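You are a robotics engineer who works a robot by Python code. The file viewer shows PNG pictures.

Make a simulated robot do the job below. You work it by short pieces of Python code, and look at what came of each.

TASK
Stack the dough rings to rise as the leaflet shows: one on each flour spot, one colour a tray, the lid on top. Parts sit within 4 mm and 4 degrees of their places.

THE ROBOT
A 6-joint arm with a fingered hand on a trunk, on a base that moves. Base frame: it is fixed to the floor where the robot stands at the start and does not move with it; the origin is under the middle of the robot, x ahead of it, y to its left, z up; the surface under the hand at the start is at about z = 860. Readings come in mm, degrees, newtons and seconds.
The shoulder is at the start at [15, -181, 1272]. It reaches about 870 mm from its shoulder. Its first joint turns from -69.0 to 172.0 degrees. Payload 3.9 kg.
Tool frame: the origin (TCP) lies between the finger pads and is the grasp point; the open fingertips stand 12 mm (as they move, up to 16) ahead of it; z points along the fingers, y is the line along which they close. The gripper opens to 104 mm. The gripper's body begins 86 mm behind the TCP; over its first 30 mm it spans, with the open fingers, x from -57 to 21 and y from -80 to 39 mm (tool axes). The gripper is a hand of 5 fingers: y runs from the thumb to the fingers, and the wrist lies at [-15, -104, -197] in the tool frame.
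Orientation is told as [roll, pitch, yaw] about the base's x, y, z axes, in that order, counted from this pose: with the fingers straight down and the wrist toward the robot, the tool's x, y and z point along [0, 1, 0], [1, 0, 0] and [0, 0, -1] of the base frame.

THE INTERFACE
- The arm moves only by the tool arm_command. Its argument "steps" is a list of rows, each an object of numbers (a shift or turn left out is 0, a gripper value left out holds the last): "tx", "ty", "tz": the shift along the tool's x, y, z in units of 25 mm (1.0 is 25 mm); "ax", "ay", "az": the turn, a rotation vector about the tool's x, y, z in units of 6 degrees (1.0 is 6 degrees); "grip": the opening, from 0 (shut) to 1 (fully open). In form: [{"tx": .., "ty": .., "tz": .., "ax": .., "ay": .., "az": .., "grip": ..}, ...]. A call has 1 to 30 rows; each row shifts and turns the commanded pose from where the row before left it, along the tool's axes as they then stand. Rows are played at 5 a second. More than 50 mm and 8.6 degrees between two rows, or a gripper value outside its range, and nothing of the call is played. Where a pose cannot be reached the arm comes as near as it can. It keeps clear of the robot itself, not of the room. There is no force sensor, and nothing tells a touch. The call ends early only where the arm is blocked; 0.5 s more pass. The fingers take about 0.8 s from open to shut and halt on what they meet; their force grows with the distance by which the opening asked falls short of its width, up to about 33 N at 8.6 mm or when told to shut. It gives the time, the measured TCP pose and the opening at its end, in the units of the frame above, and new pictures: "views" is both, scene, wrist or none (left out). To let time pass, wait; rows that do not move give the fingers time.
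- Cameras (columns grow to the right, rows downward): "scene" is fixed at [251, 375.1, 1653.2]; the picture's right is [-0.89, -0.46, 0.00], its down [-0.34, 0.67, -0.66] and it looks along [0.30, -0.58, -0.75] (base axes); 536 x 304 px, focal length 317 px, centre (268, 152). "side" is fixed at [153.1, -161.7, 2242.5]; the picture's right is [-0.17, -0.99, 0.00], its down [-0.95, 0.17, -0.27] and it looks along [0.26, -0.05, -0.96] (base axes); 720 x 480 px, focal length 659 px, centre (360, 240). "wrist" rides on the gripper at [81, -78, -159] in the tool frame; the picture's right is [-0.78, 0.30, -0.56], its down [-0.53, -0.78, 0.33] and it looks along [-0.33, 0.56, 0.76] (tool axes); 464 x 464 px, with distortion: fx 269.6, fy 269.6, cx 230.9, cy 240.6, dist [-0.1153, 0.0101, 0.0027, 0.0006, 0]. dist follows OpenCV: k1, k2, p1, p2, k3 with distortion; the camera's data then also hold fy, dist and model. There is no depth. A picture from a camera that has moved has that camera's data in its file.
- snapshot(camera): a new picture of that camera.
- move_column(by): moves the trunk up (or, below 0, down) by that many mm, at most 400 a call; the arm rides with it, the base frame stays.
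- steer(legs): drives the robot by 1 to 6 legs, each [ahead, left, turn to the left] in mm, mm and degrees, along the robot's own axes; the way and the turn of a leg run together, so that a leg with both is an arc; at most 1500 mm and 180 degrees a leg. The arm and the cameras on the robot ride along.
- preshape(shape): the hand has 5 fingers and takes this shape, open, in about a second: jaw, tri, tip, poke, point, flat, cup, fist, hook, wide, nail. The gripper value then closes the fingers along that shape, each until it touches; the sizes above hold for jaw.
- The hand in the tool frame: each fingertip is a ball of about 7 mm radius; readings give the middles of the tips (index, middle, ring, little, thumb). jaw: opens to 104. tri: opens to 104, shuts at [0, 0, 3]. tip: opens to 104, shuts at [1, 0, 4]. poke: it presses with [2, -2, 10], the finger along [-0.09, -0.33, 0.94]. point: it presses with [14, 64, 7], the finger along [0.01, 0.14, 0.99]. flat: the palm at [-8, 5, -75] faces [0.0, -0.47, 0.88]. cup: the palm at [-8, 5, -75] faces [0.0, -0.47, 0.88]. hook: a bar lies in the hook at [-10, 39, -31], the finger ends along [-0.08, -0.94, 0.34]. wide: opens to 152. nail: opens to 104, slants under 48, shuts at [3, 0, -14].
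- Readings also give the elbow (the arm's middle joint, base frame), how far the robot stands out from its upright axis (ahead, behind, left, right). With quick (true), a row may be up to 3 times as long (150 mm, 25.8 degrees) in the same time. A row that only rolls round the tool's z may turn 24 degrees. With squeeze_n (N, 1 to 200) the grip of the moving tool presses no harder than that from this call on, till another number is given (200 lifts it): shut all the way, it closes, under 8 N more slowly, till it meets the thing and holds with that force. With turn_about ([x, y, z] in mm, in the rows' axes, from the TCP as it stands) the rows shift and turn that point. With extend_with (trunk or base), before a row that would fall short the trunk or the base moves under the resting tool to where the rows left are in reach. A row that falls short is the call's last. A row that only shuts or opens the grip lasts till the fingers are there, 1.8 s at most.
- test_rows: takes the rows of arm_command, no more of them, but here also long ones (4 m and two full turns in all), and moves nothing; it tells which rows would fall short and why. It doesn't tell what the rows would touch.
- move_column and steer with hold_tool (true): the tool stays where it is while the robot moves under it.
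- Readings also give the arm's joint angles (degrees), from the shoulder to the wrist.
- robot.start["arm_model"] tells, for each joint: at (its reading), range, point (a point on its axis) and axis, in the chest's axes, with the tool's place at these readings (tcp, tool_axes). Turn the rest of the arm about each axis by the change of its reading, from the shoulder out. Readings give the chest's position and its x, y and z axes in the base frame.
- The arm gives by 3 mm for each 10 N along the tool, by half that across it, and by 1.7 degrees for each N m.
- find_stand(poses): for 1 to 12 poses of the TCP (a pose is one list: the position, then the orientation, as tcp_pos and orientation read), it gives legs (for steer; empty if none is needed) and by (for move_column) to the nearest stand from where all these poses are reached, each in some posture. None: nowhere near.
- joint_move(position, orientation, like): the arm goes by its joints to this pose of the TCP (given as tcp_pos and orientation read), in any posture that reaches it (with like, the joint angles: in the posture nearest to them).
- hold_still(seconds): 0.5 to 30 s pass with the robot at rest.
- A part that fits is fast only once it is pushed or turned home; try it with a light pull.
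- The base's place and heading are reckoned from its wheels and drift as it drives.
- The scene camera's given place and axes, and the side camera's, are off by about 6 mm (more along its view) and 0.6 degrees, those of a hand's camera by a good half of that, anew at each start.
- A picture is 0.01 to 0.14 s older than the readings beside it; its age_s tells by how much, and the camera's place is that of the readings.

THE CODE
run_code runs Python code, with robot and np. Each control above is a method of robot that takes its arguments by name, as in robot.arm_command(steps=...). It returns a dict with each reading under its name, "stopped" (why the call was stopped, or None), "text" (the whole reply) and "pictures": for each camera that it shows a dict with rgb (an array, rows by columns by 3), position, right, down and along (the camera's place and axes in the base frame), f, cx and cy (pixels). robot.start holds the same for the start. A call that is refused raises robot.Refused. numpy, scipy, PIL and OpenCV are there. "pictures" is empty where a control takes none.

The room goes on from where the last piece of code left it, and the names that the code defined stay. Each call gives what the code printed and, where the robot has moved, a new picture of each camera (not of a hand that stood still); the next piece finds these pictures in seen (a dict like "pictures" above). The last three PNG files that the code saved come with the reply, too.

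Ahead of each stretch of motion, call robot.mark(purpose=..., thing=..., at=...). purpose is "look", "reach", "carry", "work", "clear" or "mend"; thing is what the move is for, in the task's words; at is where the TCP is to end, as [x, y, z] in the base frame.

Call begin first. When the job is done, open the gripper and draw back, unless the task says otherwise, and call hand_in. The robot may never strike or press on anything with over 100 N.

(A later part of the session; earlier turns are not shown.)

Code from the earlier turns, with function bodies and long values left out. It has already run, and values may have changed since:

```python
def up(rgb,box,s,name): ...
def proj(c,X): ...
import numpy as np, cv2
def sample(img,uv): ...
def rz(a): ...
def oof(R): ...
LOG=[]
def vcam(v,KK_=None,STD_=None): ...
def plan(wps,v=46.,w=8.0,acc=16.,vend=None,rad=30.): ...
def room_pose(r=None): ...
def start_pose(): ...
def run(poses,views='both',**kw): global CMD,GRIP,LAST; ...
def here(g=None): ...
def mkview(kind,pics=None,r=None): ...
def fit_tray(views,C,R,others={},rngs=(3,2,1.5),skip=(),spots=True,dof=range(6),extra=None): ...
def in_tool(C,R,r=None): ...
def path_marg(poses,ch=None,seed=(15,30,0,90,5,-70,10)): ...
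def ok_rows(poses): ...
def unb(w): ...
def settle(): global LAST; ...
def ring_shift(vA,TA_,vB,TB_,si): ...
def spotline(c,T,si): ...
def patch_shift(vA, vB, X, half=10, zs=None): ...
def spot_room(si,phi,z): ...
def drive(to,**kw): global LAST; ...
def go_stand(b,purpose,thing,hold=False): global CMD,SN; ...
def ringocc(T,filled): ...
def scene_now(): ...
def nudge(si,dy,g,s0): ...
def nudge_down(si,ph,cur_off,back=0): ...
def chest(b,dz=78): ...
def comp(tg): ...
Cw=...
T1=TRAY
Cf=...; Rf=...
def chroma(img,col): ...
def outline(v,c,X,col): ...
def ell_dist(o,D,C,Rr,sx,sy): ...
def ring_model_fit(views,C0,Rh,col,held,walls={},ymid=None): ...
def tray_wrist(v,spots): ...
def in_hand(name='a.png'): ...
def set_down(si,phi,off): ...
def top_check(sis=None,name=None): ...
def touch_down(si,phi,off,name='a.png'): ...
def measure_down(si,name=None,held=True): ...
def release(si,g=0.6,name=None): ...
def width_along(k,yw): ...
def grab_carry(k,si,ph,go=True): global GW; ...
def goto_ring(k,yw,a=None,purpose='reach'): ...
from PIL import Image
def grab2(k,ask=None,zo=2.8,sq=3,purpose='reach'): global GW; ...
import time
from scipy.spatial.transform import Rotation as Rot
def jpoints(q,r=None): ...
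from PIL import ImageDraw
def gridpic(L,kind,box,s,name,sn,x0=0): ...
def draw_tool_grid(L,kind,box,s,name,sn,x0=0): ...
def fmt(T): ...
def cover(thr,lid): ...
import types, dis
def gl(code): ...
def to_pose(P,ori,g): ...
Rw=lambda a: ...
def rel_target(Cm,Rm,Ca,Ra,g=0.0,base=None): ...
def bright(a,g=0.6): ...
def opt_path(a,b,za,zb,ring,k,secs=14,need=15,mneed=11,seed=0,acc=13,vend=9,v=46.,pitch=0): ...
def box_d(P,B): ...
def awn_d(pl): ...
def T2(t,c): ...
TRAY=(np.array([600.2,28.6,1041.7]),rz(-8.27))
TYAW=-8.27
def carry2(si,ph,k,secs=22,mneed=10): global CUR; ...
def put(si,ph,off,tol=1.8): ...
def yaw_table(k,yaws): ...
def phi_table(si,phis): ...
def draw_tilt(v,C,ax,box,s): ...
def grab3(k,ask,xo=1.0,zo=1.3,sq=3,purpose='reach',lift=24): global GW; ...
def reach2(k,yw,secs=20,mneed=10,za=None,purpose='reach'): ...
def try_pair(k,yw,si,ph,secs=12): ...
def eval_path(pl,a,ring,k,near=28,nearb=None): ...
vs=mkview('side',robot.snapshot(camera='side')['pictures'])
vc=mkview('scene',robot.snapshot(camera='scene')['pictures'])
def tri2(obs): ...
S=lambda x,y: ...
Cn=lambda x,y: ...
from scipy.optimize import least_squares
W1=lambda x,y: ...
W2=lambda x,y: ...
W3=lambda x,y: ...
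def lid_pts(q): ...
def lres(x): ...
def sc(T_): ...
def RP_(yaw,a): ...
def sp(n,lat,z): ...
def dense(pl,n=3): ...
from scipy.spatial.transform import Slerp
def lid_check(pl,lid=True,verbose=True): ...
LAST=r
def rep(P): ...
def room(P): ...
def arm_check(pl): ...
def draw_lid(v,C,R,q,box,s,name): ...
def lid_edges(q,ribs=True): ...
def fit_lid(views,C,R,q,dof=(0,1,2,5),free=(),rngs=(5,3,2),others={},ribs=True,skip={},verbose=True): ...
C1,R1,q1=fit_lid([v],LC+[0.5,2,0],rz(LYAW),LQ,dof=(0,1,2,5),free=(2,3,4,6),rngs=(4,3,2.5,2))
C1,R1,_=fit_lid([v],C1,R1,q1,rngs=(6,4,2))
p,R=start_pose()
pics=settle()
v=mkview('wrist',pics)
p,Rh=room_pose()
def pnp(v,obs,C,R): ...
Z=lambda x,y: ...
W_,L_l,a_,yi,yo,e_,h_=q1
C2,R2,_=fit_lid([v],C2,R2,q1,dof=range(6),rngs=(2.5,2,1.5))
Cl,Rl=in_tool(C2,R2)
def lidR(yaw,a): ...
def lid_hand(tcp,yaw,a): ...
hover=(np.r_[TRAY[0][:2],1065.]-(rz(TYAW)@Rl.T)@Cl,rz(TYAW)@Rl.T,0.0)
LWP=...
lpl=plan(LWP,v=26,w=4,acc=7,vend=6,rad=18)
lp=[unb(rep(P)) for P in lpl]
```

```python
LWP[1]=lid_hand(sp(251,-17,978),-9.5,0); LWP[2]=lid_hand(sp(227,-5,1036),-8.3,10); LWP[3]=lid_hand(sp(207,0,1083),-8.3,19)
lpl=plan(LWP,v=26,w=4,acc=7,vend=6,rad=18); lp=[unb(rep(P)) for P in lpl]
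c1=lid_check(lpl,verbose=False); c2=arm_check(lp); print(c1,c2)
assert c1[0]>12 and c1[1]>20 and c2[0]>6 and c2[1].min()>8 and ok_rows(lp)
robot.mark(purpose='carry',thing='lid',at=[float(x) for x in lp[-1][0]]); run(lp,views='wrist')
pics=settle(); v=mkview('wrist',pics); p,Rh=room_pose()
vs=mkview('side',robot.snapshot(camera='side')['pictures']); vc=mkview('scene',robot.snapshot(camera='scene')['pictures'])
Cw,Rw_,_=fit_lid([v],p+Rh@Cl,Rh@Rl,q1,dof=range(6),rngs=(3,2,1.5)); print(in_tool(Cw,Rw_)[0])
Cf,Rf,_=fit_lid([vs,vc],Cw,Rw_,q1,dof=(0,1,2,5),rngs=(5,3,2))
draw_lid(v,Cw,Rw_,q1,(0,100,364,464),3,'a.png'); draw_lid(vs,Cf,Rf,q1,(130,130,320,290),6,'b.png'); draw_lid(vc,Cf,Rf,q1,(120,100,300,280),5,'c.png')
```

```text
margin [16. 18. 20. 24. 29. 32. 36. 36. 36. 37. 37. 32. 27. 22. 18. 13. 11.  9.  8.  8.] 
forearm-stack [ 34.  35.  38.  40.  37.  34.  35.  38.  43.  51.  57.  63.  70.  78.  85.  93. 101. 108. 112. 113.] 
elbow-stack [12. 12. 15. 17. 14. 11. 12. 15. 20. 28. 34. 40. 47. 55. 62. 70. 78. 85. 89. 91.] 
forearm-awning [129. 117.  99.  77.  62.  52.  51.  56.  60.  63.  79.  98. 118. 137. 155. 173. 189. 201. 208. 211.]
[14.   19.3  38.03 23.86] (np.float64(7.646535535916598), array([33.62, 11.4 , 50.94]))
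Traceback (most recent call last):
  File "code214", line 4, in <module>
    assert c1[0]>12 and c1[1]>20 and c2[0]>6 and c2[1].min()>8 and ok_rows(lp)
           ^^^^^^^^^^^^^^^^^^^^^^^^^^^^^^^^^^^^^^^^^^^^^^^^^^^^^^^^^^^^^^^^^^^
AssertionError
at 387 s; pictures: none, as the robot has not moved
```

```python
LWP[1]=lid_hand(sp(250,-17,977),-9.5,0.3); LWP[2]=lid_hand(sp(223,-5,1033),-8.3,10.7); LWP[3]=lid_hand(sp(205,0,1081),-8.3,19.3)
lpl=plan(LWP,v=26,w=4,acc=7,vend=6,rad=18); lp=[unb(rep(P)) for P in lpl]
c1=lid_check(lpl,verbose=False); c2=arm_check(lp); print(c1,c2)
assert c1[0]>12 and c1[1]>20 and c2[0]>6 and c2[1].min()>7 and ok_rows(lp)
robot.mark(purpose='carry',thing='lid',at=[float(x) for x in lp[-1][0]]); run(lp,views='wrist')
pics=settle(); v=mkview('wrist',pics); p,Rh=room_pose()
vs=mkview('side',robot.snapshot(camera='side')['pictures']); vc=mkview('scene',robot.snapshot(camera='scene')['pictures'])
Cw,Rw_,_=fit_lid([v],p+Rh@Cl,Rh@Rl,q1,dof=range(6),rngs=(3,2,1.5)); print(in_tool(Cw,Rw_)[0])
Cf,Rf,_=fit_lid([vs,vc],Cw,Rw_,q1,dof=(0,1,2,5),rngs=(5,3,2))
draw_lid(v,Cw,Rw_,q1,(0,100,364,464),3,'a.png'); draw_lid(vs,Cf,Rf,q1,(130,130,320,290),6,'b.png'); draw_lid(vc,Cf,Rf,q1,(120,100,300,280),5,'c.png')
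```

```text
margin [16. 18. 21. 25. 29. 33. 36. 36. 36. 37. 37. 32. 27. 22. 18. 13. 11.  9.  8.  8.] 
forearm-stack [ 33.  35.  37.  38.  33.  31.  33.  37.  43.  51.  57.  63.  70.  78.  85.  93. 101. 108. 112. 113.] 
elbow-stack [11. 12. 14. 15. 10.  8. 10. 14. 20. 28. 34. 40. 47. 55. 62. 70. 78. 85. 89. 91.] 
forearm-awning [129. 118. 100.  79.  66.  59.  58.  62.  64.  64.  79.  98. 118. 137. 155. 173. 189. 201. 208. 211.]
[14.   25.53 37.85 23.86] (np.float64(7.646535535916598), array([30.94,  7.94, 58.1 ]))
t 391.6 room [ 600.98   30.8  1078.3 ] [ -1.9   -2.4  -11.57] err [1.53 2.5  0.81] [-0.33 -0.02  0.01] w 9.1 q [   7.   23.    0.  133.   -2. -108.   36.] chest z 1350.6
lid [ 599.04   28.98 1068.01] rpy [  0.22  -1.49 -10.69] q [190.  270.    7.5  75.4  82.5  60.   19.6] res 0.48 [48]
[-1.05 -0.42 10.3 ]
lid [ 598.55   30.99 1067.4 ] rpy [  0.34  -1.47 -15.59] q [190.  270.    7.5  75.4  82.5  60.   19.6] res 0.22 [127, 87]
at 392 s; pictures: scene, wrist, side, a.png, b.png, c.png
```

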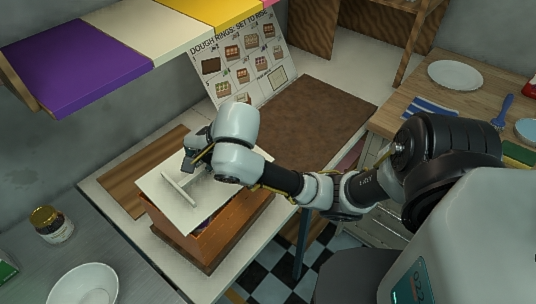

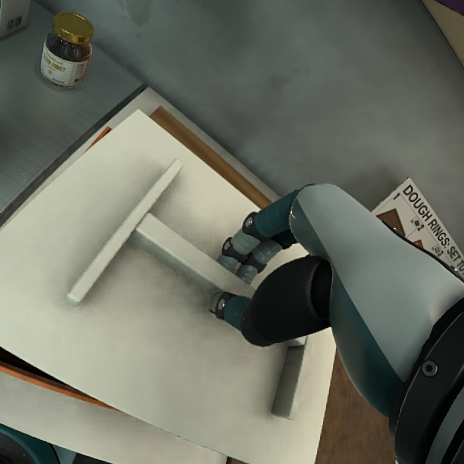

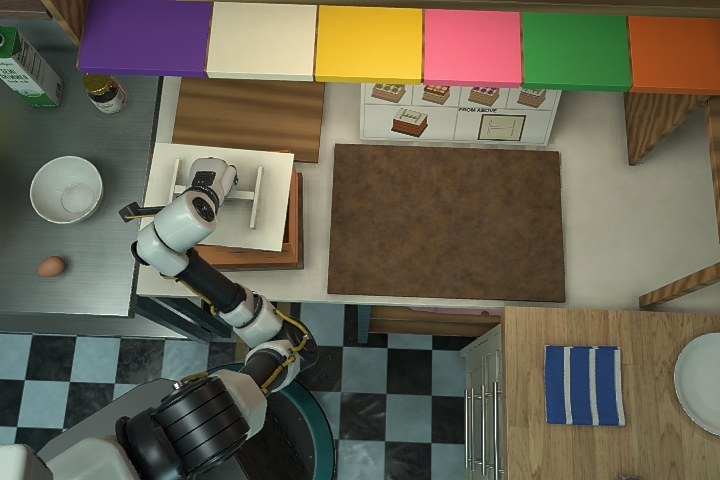

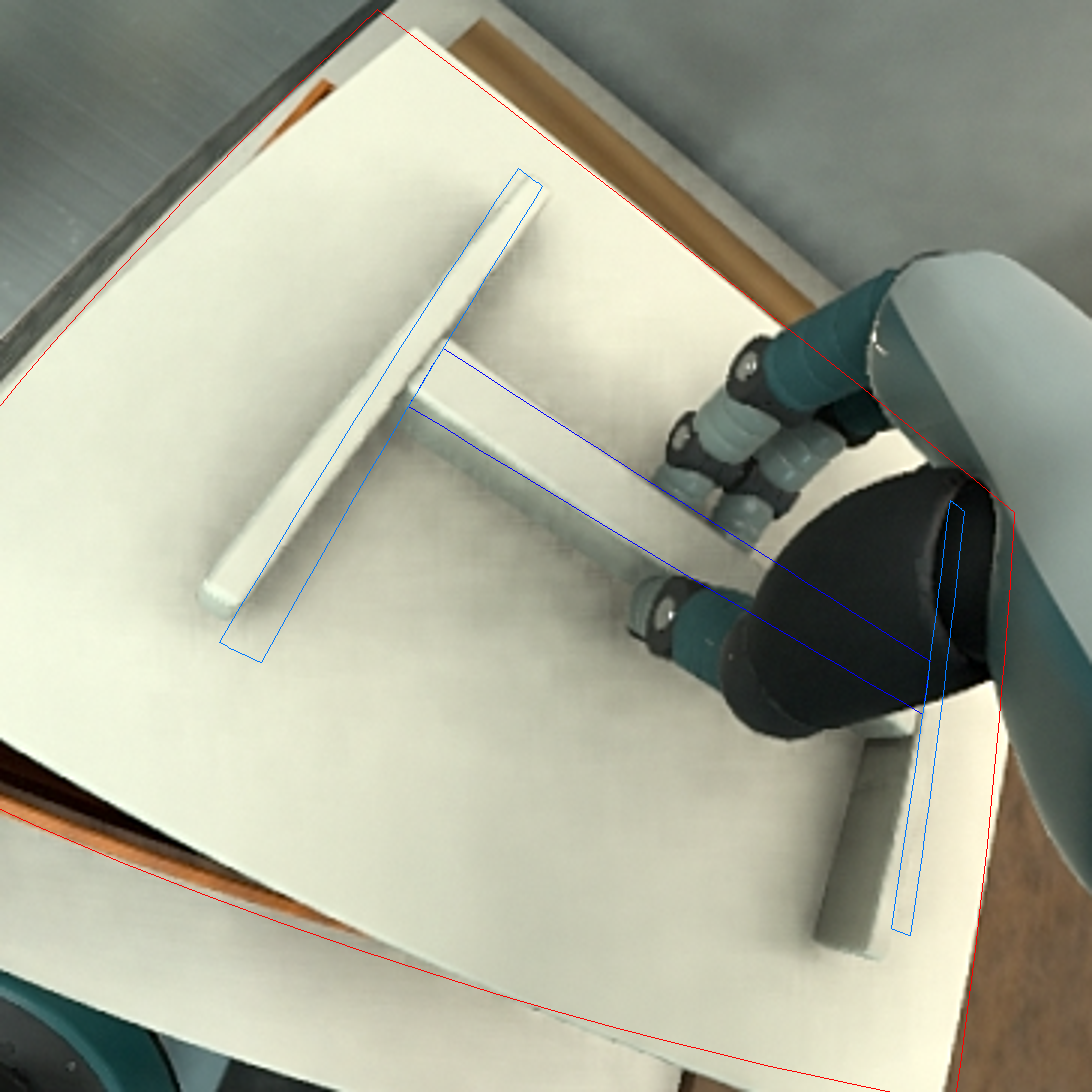

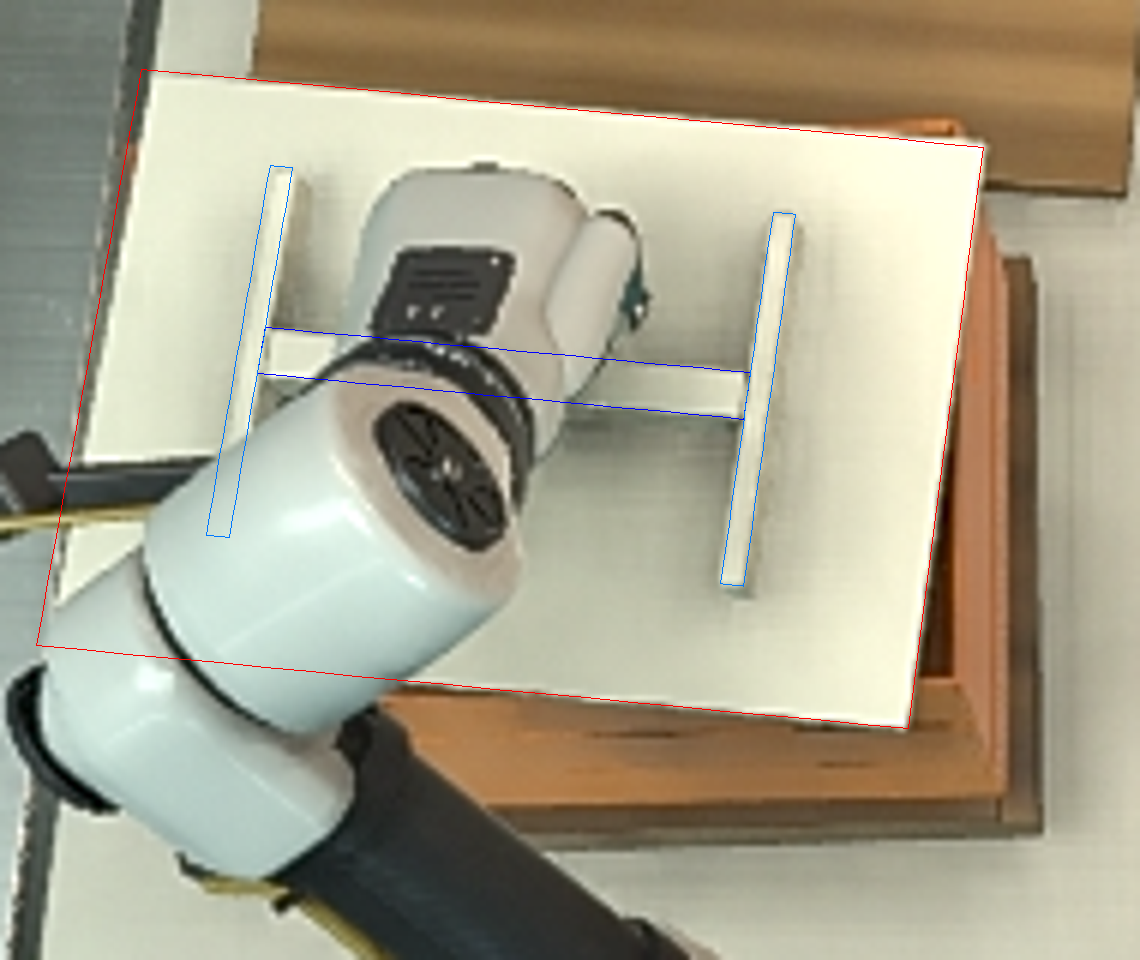

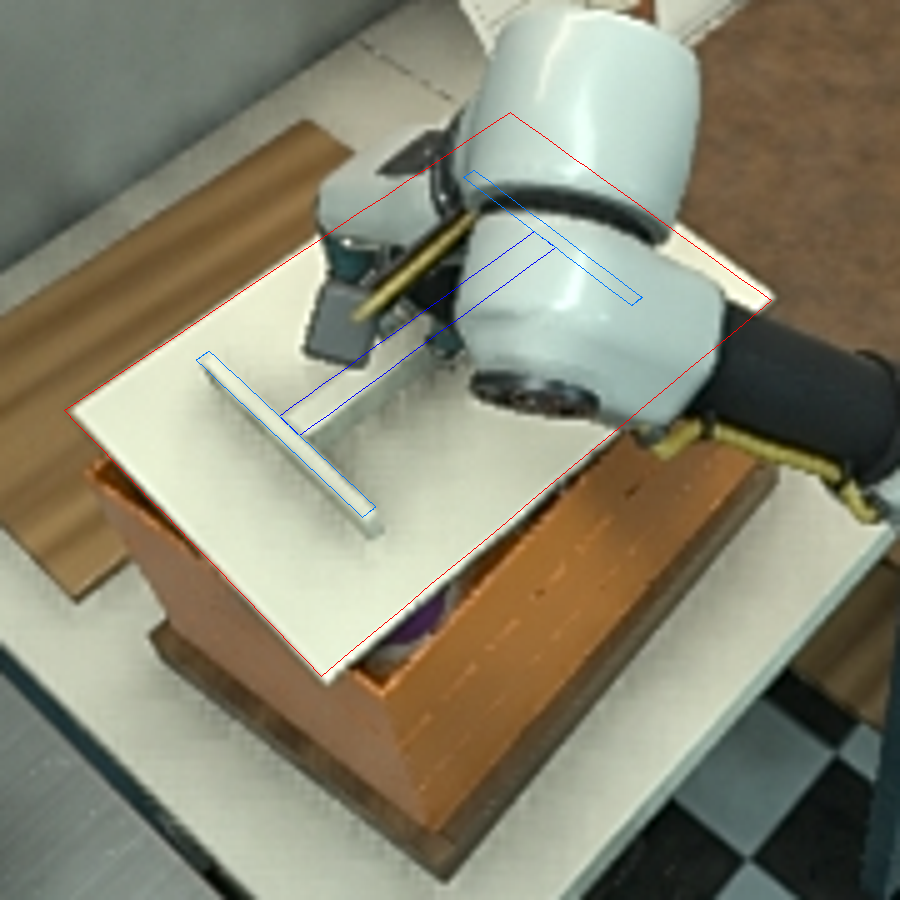

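```python
print(LAST['fingertips'],LAST['gripper_width'])
Cw,Rw_=pnp(v,[((95,135,0),Z(414,28)),((e_,yi,h_),Z(550,192)),((-e_,yo,h_),Z(203,578)),((-e_,yi,h_),Z(238,594)),((a_,yi,h_),Z(453,340)),((-a_,yi,h_),Z(412,386)),((-e_,-yo,h_),Z(890,955)),((-e_,-yi,h_),Z(872,950))],Cf,Rf)
Cw,Rw_,_=fit_lid([v],Cw,Rw_,q1,dof=range(6),rngs=(3,2,1.5)); Cl,Rl=in_tool(Cw,Rw_); print(Cl,Rl.round(3))
Cf,Rf,_=fit_lid([vs,vc],Cw,Rw_,q1,dof=(0,1,2,5),rngs=(4,3,2)); fit_lid([vs,vc],Cw,Rw_,q1,dof=range(6),rngs=(4,3,2))
draw_lid(v,Cw,Rw_,q1,(0,100,364,464),3,'a.png')
def draw_boxes(v_,trays,box,s,name):
    c=vcam(v_); im=Image.fromarray(bright(v_['rgb'],0.85)).crop(box); im=im.resize((im.width*s,im.height*s),Image.BICUBIC); d=ImageDraw.Draw(im)
    for C,R in trays:
        for sx in (1,-1):
            for sy in (1,-1):
                for z in (0,-50):
                    u=(proj(c,(C+R@[sx*95,sy*135,z])[None])[0]-box[:2]+.5)*s; d.ellipse([u[0]-3,u[1]-3,u[0]+3,u[1]+3],outline=(0,255,255))
    im.save(name)
draw_boxes(vs,[TRAY,T1],(130,130,320,290),6,'b.png'); draw_boxes(vc,[TRAY,T1],(120,100,300,280),5,'c.png')
```

```text
[[9.4, 11.1, 3.1], [-8.6, 11.1, 2.6], [-25.0, -4.5, -65.8], [-36.9, -4.4, -70.1], [1.3, -12.2, 3.6]] 9.1
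pnp res 1.18
lid [ 599.2    29.99 1065.25] rpy [ -2.67  -2.87 -15.79] q [190.  270.    7.5  75.4  82.5  60.   19.6] res 0.16 [130]
[ 0.06 -0.59 13.02] [[-0.07  1.    0.02]
 [ 1.    0.07 -0.01]
 [-0.01  0.02 -1.  ]]
lid [ 597.47   29.63 1068.3 ] rpy [ -2.66  -2.88 -15.97] q [190.  270.    7.5  75.4  82.5  60.   19.6] res 0.13 [152, 112]
lid [ 597.57   29.66 1067.92] rpy [ -2.49  -3.2  -15.96] q [190.  270.    7.5  75.4  82.5  60.   19.6] res 0.11 [152, 112]
at 392 s; pictures: a.png, b.png, c.png
```

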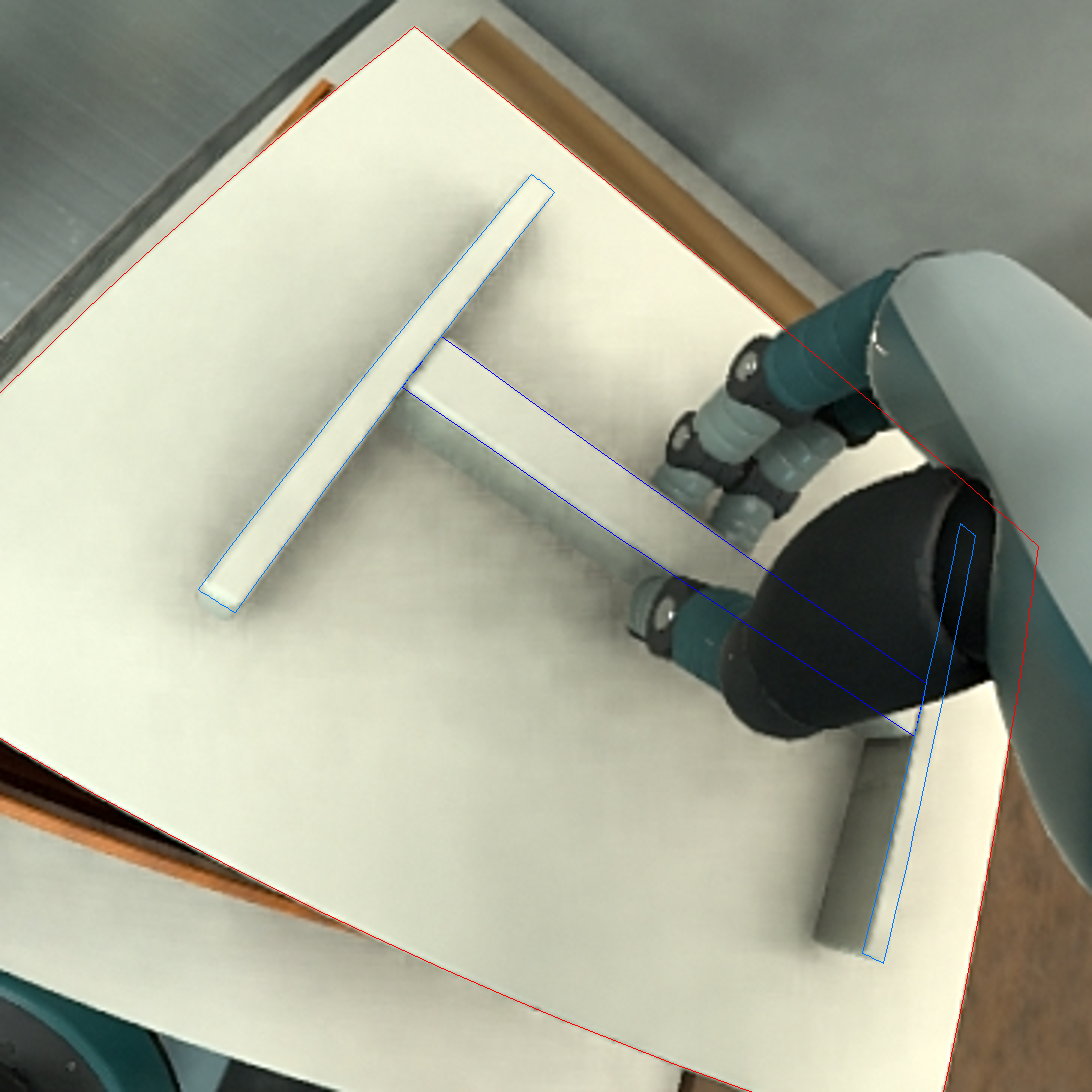

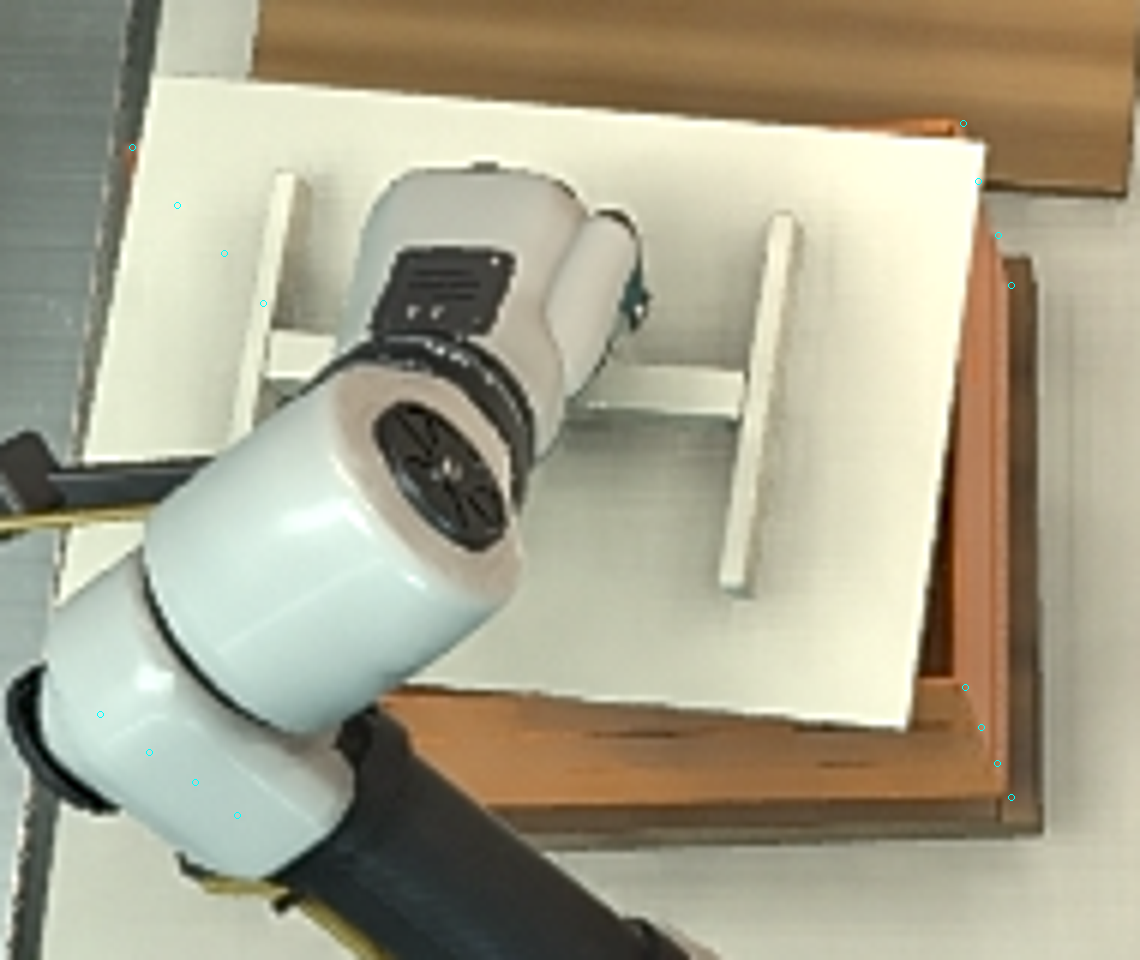

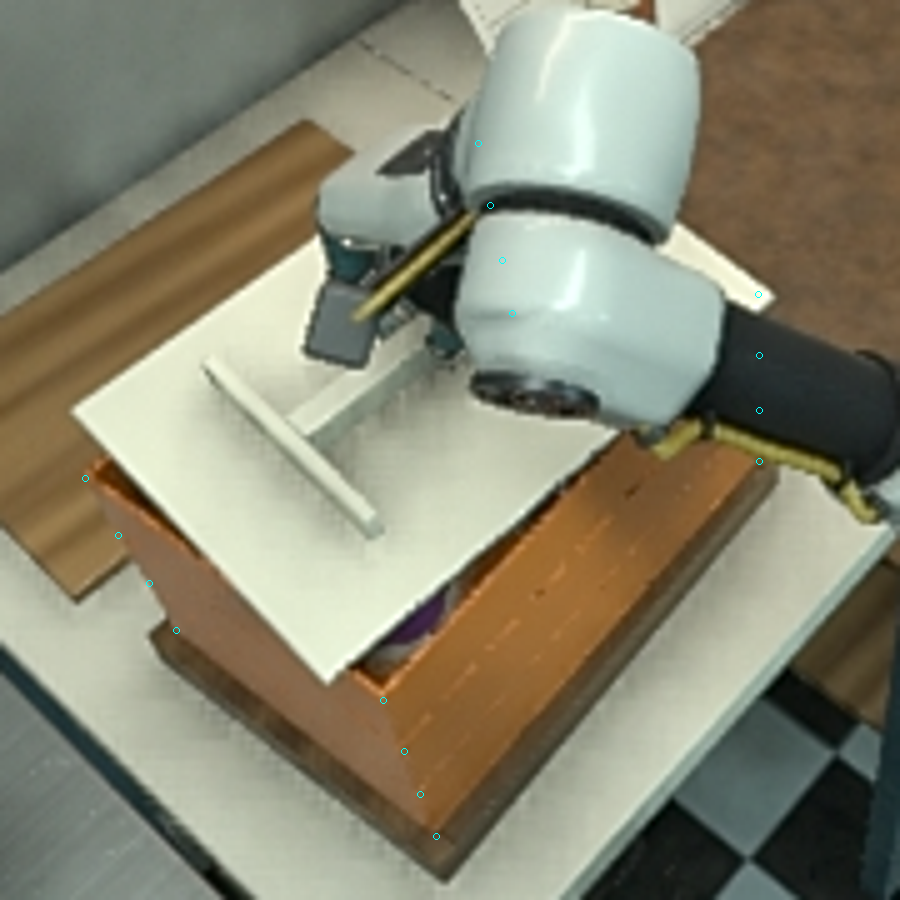

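```python
ramp=np.dstack([np.tile(np.arange(50.),(50,1)),np.tile(np.arange(50.)[:,None],(1,50)),np.zeros((50,50))]).astype(np.float32)
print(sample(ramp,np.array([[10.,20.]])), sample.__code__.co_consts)
before=[L for L in LOG if abs(L['time_s']-378.4)<.3][0]['pictures']['scene']['rgb'].astype(float)
D=np.abs(cv2.GaussianBlur(vc['rgb'].astype(float)-before,(0,0),.6)).max(2)
sv=seen['side']['rgb']
Image.fromarray(np.clip(D*5,0,255).astype(np.uint8)[150:280,130:290]).resize((960,780),Image.BICUBIC).save('a.png')
up(bright(vs['rgb'],0.9),(140,140,320,290),6,'b.png')
```

```text
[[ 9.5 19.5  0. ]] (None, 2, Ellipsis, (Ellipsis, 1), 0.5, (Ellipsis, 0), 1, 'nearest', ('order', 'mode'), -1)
at 392 s; pictures: a.png, b.png
```

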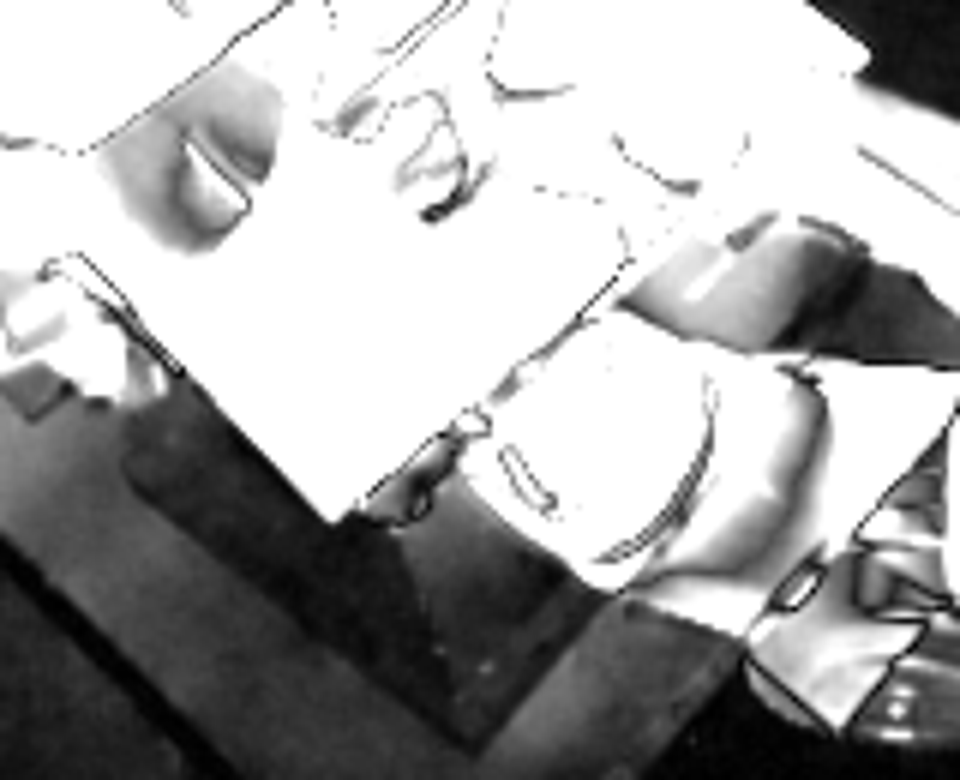

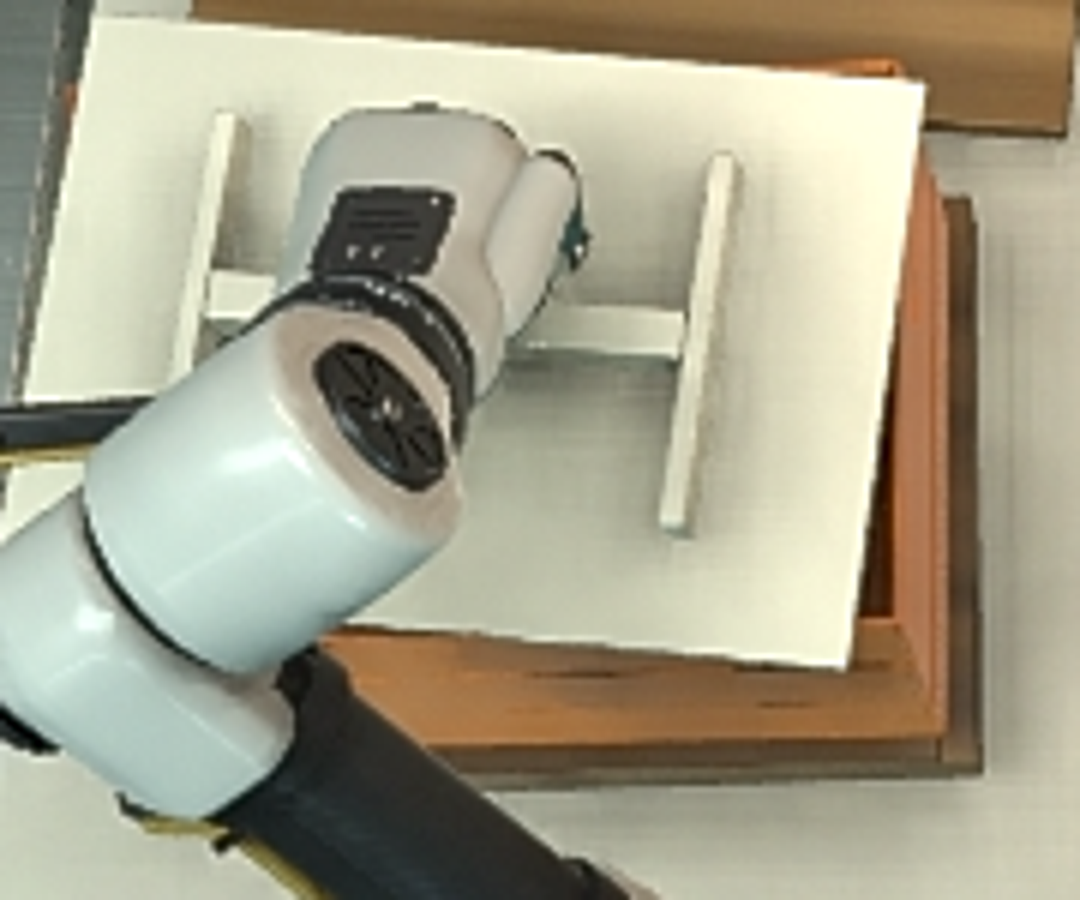

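```python
from scipy import ndimage as _ndi
def map_coordinates_lid(a,co,order=1): return _ndi.map_coordinates(a,[co[0]-.5,co[1]-.5],order=order)
fit_lid=types.FunctionType(fit_lid.__code__.replace(co_names=tuple('map_coordinates_lid' if n_=='map_coordinates' else n_ for n_ in fit_lid.__code__.co_names),co_consts=tuple(c_.replace(co_names=tuple('map_coordinates_lid' if n_=='map_coordinates' else n_ for n_ in c_.co_names)) if isinstance(c_,types.CodeType) else c_ for c_ in fit_lid.__code__.co_consts)),globals(),'fit_lid',fit_lid.__defaults__)
print('map_coordinates' in gl(fit_lid.__code__), 'map_coordinates_lid' in gl(fit_lid.__code__))
Cw,Rw_,_=fit_lid([v],Cw,Rw_,q1,dof=range(6),rngs=(2,1.5)); Cl,Rl=in_tool(Cw,Rw_); print(Cl)
Cf,Rf,_=fit_lid([vs,vc],Cw,Rw_,q1,dof=(0,1,2,5),rngs=(4,3,2)); fit_lid([vs,vc],Cw,Rw_,q1,dof=range(6),rngs=(4,3,2))
lb={'lid':(Cf-Rf@[0,0,3],Rf,np.array([96,136,5.]))}
fit_tray([vs,vc],TRAY[0],TRAY[1],lb,dof=[0,1,5],spots=False)
fit_tray([v],TRAY[0],TRAY[1],{'lid':(Cw-Rw_@[0,0,3],Rw_,np.array([96,136,5.]))},dof=[0,1],spots=False,rngs=(5,3,2))
```

```text
False True
lid [ 598.93   29.61 1065.36] rpy [ -2.74  -2.87 -15.84] q [190.  270.    7.5  75.4  82.5  60.   19.6] res 0.17 [129]
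[-0.37 -0.76 12.92]
lid [ 597.17   29.12 1066.08] rpy [ -2.74  -2.87 -15.97] q [190.  270.    7.5  75.4  82.5  60.   19.6] res 0.17 [152, 113]
lid [ 597.37   29.23 1065.28] rpy [ -2.32  -3.42 -15.91] q [190.  270.    7.5  75.4  82.5  60.   19.6] res 0.12 [151, 113]
tray [ 600.74   22.78 1041.7 ] rpy [ 0.    0.   -9.63] res 1.3 57 inl 0.67
tray [ 600.76   26.13 1041.7 ] rpy [ 0.    0.   -8.27] res 0.48 16 inl 0.88
at 392 s; pictures: none, as the robot has not moved
```

```python
Cm=np.array([597.3,29.2,1065.6]); Rm=Rot.from_euler('xyz',[-2.55,-3.1,-15.93],degrees=True).as_matrix()
Ca=np.array([600.2,28.5,1045.0]); Ra=rz(-8.28)
tg=rel_target(Cm,Rm,Ca+[0,0,12],Ra); a=here(); sl=Slerp([0,1],Rot.from_matrix([a[1],tg[1]]))
ps_=[(np.r_[a[0][:2]*(1-f)+tg[0][:2]*f,a[0][2]*(1-fz)+tg[0][2]*fz],sl(f).as_matrix(),0.0) for f,fz in ((.12,0),(.38,.05),(.66,.3),(.9,.7),(1,1))]
print(path_marg(ps_)[1].round()); assert ok_rows(ps_)
robot.mark(purpose='carry',thing='lid',at=[float(x) for x in tg[0]]); run(ps_,views='wrist')
def lid_now(name=True):
    global v,vs,vc,Cl,Rl
    pics=settle(); v=mkview('wrist',pics); p,Rh=room_pose()
    vs=mkview('side',robot.snapshot(camera='side')['pictures']); vc=mkview('scene',robot.snapshot(camera='scene')['pictures'])
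    Cf,Rf,_=fit_lid([vs,vc],p+Rh@Cl,Rh@Rl,q1,dof=range(6),rngs=(6,4,3,2)); Cw,Rw_,_=fit_lid([v],Cf,Rf,q1,dof=range(6),rngs=(4,3,2,1.5)); Cl,Rl=in_tool(Cw,Rw_); print('in hand',Cl.round(1),Rl[0].round(3))
    draw_lid(v,Cw,Rw_,q1,(0,100,364,464),3,'a.png'); up(bright(vs['rgb'],.9),(130,130,320,290),6,'b.png'); up(bright(vc['rgb'],.8),(120,100,300,280),5,'c.png')
    return Cf,Rf,Cw,Rw_
Cf,Rf,Cw,Rw_=lid_now()
```

```text
[ 9. 10. 10. 10. 10.]
t 393.1 room [ 603.69   29.85 1070.8 ] [ 1.3   0.6  -3.87] err [0.68 2.56 2.08] [0.11 0.   0.04] w 8.6 q [   1.   39.    0.  134.   18. -100.   47.] chest z 1349.4
lid [ 600.39   30.01 1056.6 ] rpy [ 2.18 -0.36 -5.5 ] q [190.  270.    7.5  75.4  82.5  60.   19.6] res 0.12 [131, 133]
lid [ 602.32   31.18 1056.49] rpy [ 1.87  0.49 -5.38] q [190.  270.    7.5  75.4  82.5  60.   19.6] res 0.09 [132]
in hand [ 0.8 -0.7 13. ] [-0.03  1.   -0.01]
at 393 s; pictures: scene, wrist, side, a.png, b.png, c.png
```

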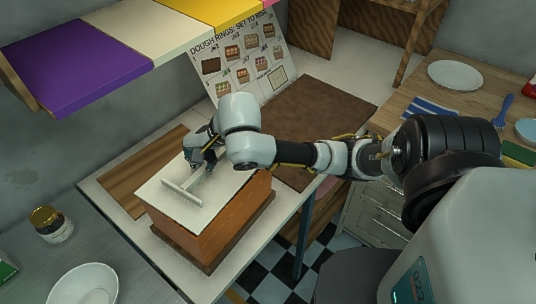

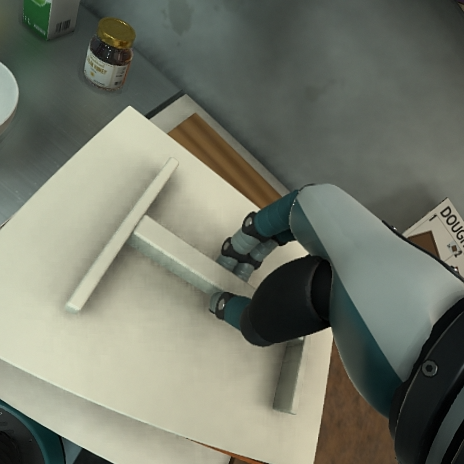

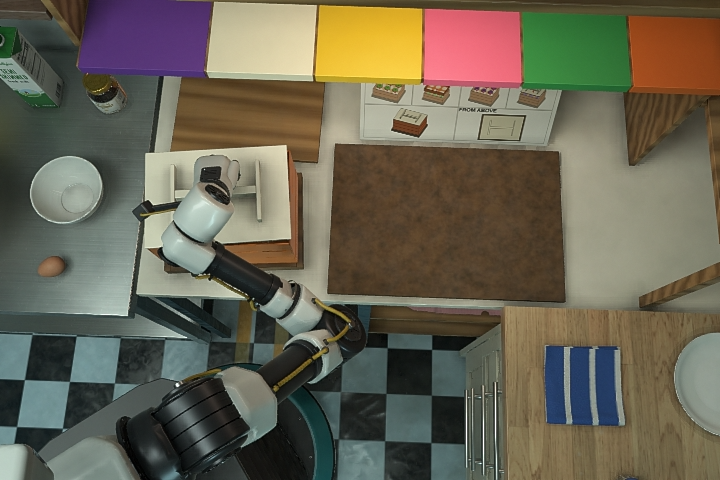

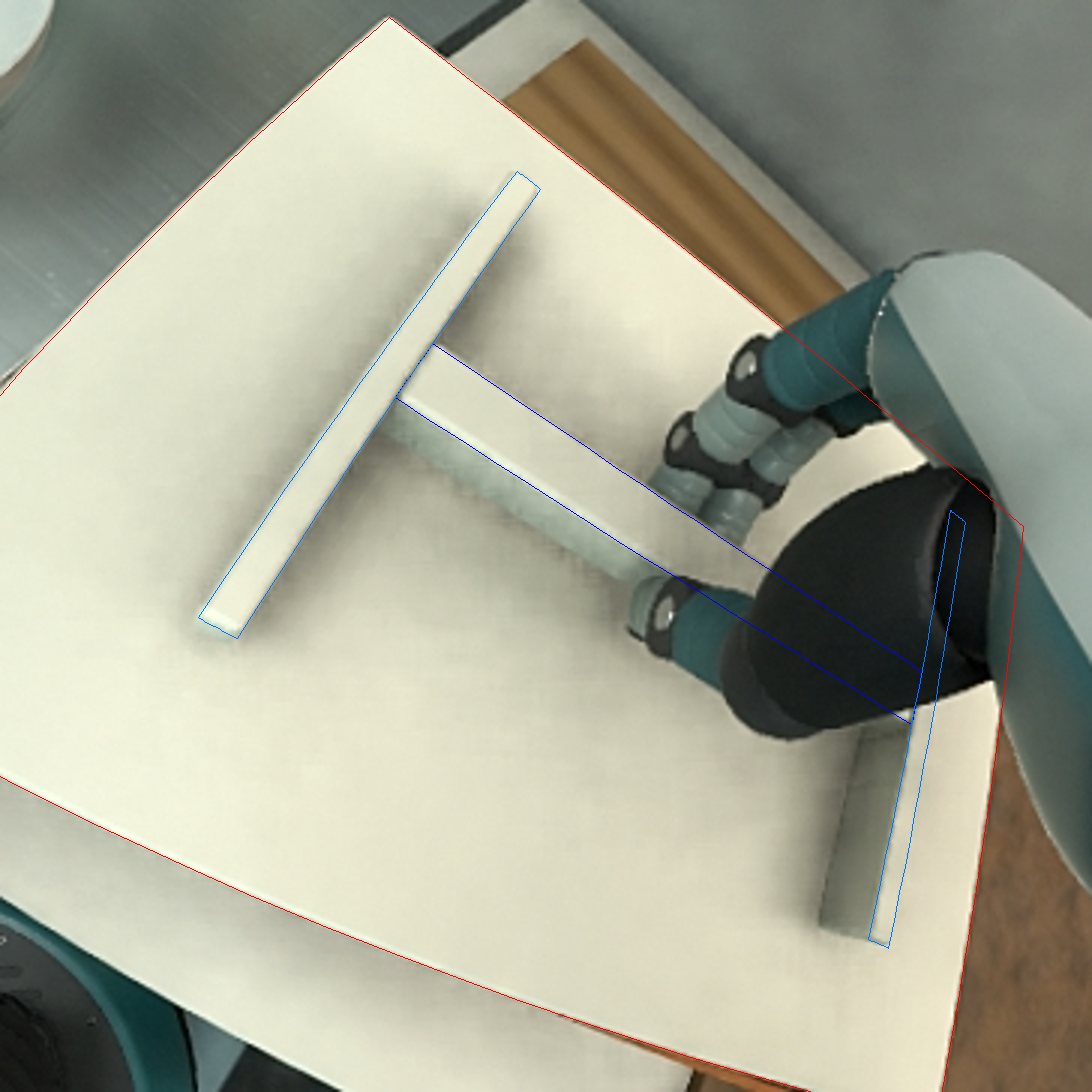

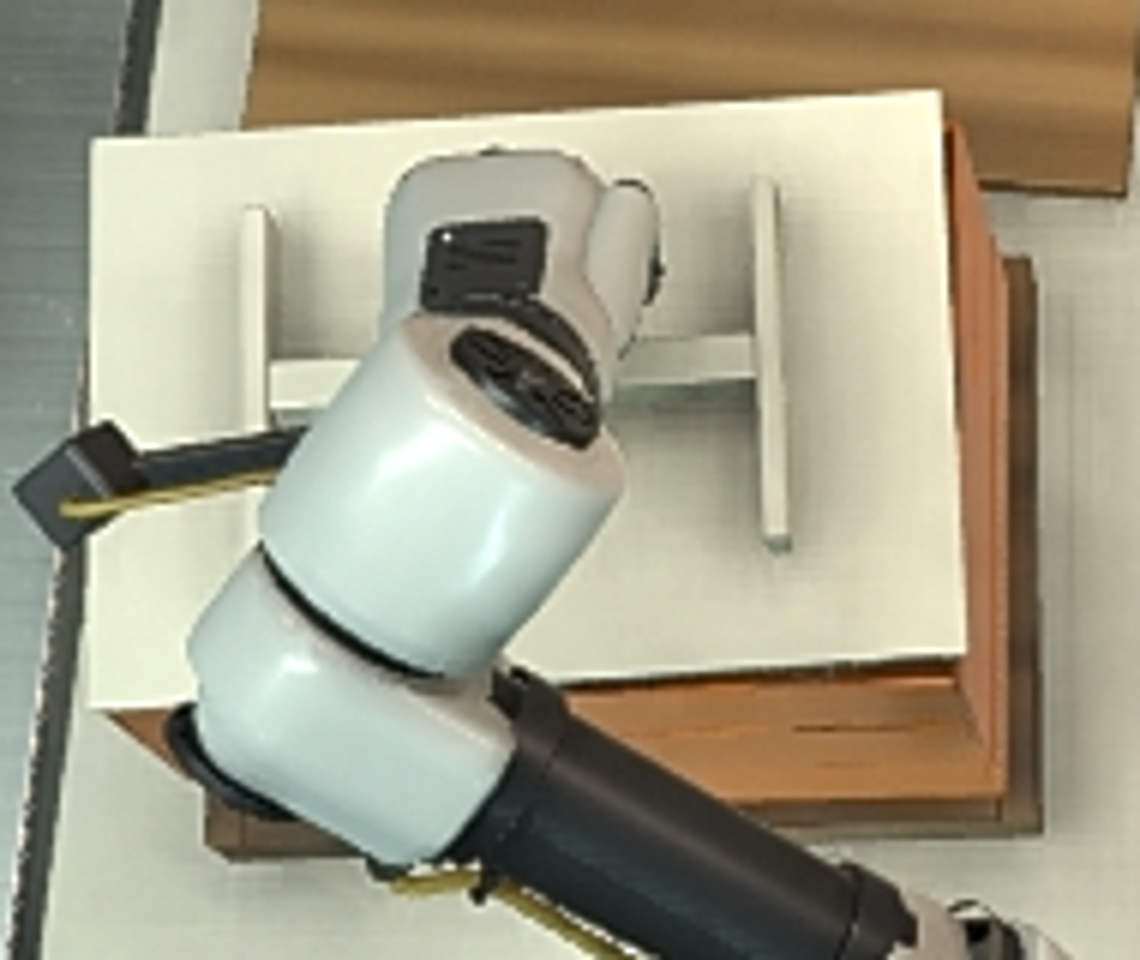

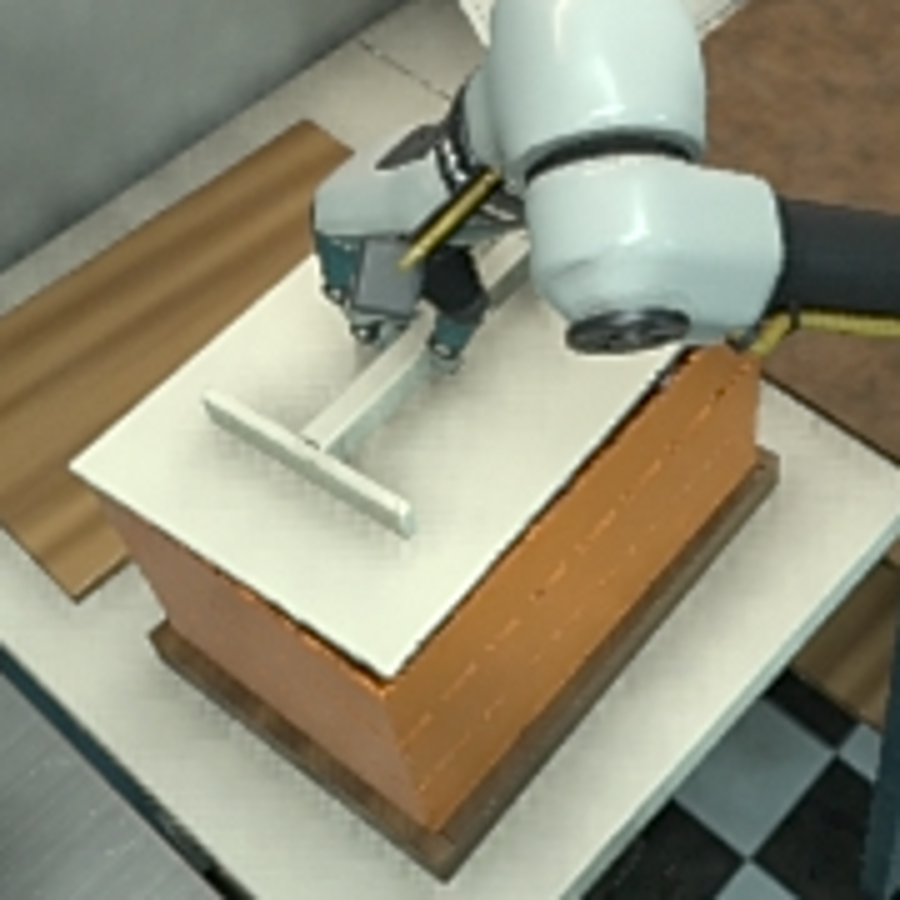

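```python
print(LAST['fingertips'])
for i in range(4):
    time.sleep(0.3); pw=robot.snapshot(camera='wrist')['pictures']; v_=dict(v); v_['rgb']=pw['wrist']['rgb']; fit_lid([v_],Cw,Rw_,q1,dof=range(6),rngs=(8,5,3,2))
```

```text
[[9.4, 11.1, 3.1], [-7.0, 10.6, 2.2], [-25.0, -4.5, -65.8], [-36.9, -4.4, -70.1], [1.3, -12.2, 3.6]]
lid [ 602.33   31.19 1056.48] rpy [ 1.86  0.48 -5.38] q [190.  270.    7.5  75.4  82.5  60.   19.6] res 0.09 [132]
lid [ 602.33   31.19 1056.49] rpy [ 1.86  0.48 -5.38] q [190.  270.    7.5  75.4  82.5  60.   19.6] res 0.09 [132]
lid [ 602.33   31.19 1056.48] rpy [ 1.86  0.48 -5.38] q [190.  270.    7.5  75.4  82.5  60.   19.6] res 0.10 [132]
lid [ 602.33   31.19 1056.48] rpy [ 1.86  0.48 -5.38] q [190.  270.    7.5  75.4  82.5  60.   19.6] res 0.10 [132]
at 393 s; pictures: none, as the robot has not moved
```

```python
def lid_to(Cm,rpy,dz,fr=((.15,0),(.4,.1),(.65,.35),(.88,.7),(1,1)),aim=None,purpose='carry'):
    Rm=Rot.from_euler('xyz',rpy,degrees=True).as_matrix(); tg=rel_target(np.array(Cm),Rm,(Ca if aim is None else aim)+[0,0,dz],Ra); a=here(); sl=Slerp([0,1],Rot.from_matrix([a[1],tg[1]]))
    ps_=[(np.r_[a[0][:2]*(1-f)+tg[0][:2]*f,a[0][2]*(1-fz)+tg[0][2]*fz],sl(f).as_matrix(),0.0) for f,fz in fr]; assert ok_rows(ps_)
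    robot.mark(purpose=purpose,thing='lid',at=[float(x) for x in tg[0]]); run(ps_,views='wrist'); print(LAST['fingertips'][0],LAST['fingertips'][1],LAST['fingertips'][4])
lid_to([600.5,30.1,1056.6],[2.0,0.1,-5.48],8); Cf,Rf,Cw,Rw_=lid_now()
```

```text
t 394.4 room [ 603.39   29.64 1066.5 ] [-0.9   0.4  -6.67] err [0.8  3.65 1.29] [-0.11 -0.13  0.06] w 8.6 q [   4.   31.    0.  132.   10. -105.   41.] chest z 1349.4
[9.4, 11.1, 3.1] [-7.0, 10.6, 2.2] [1.3, -12.2, 3.6]
lid [ 599.97   28.34 1052.55] rpy [ 0.04 -0.33 -8.07] q [190.  270.    7.5  75.4  82.5  60.   19.6] res 0.12 [141, 125]
lid [ 602.8    29.05 1052.85] rpy [-0.45  0.06 -8.09] q [190.  270.    7.5  75.4  82.5  60.   19.6] res 0.11 [130]
in hand [ 0.8 -0.7 13. ] [-0.03  1.   -0.01]
at 394 s; pictures: scene, wrist, side, a.png, b.png, c.png
```

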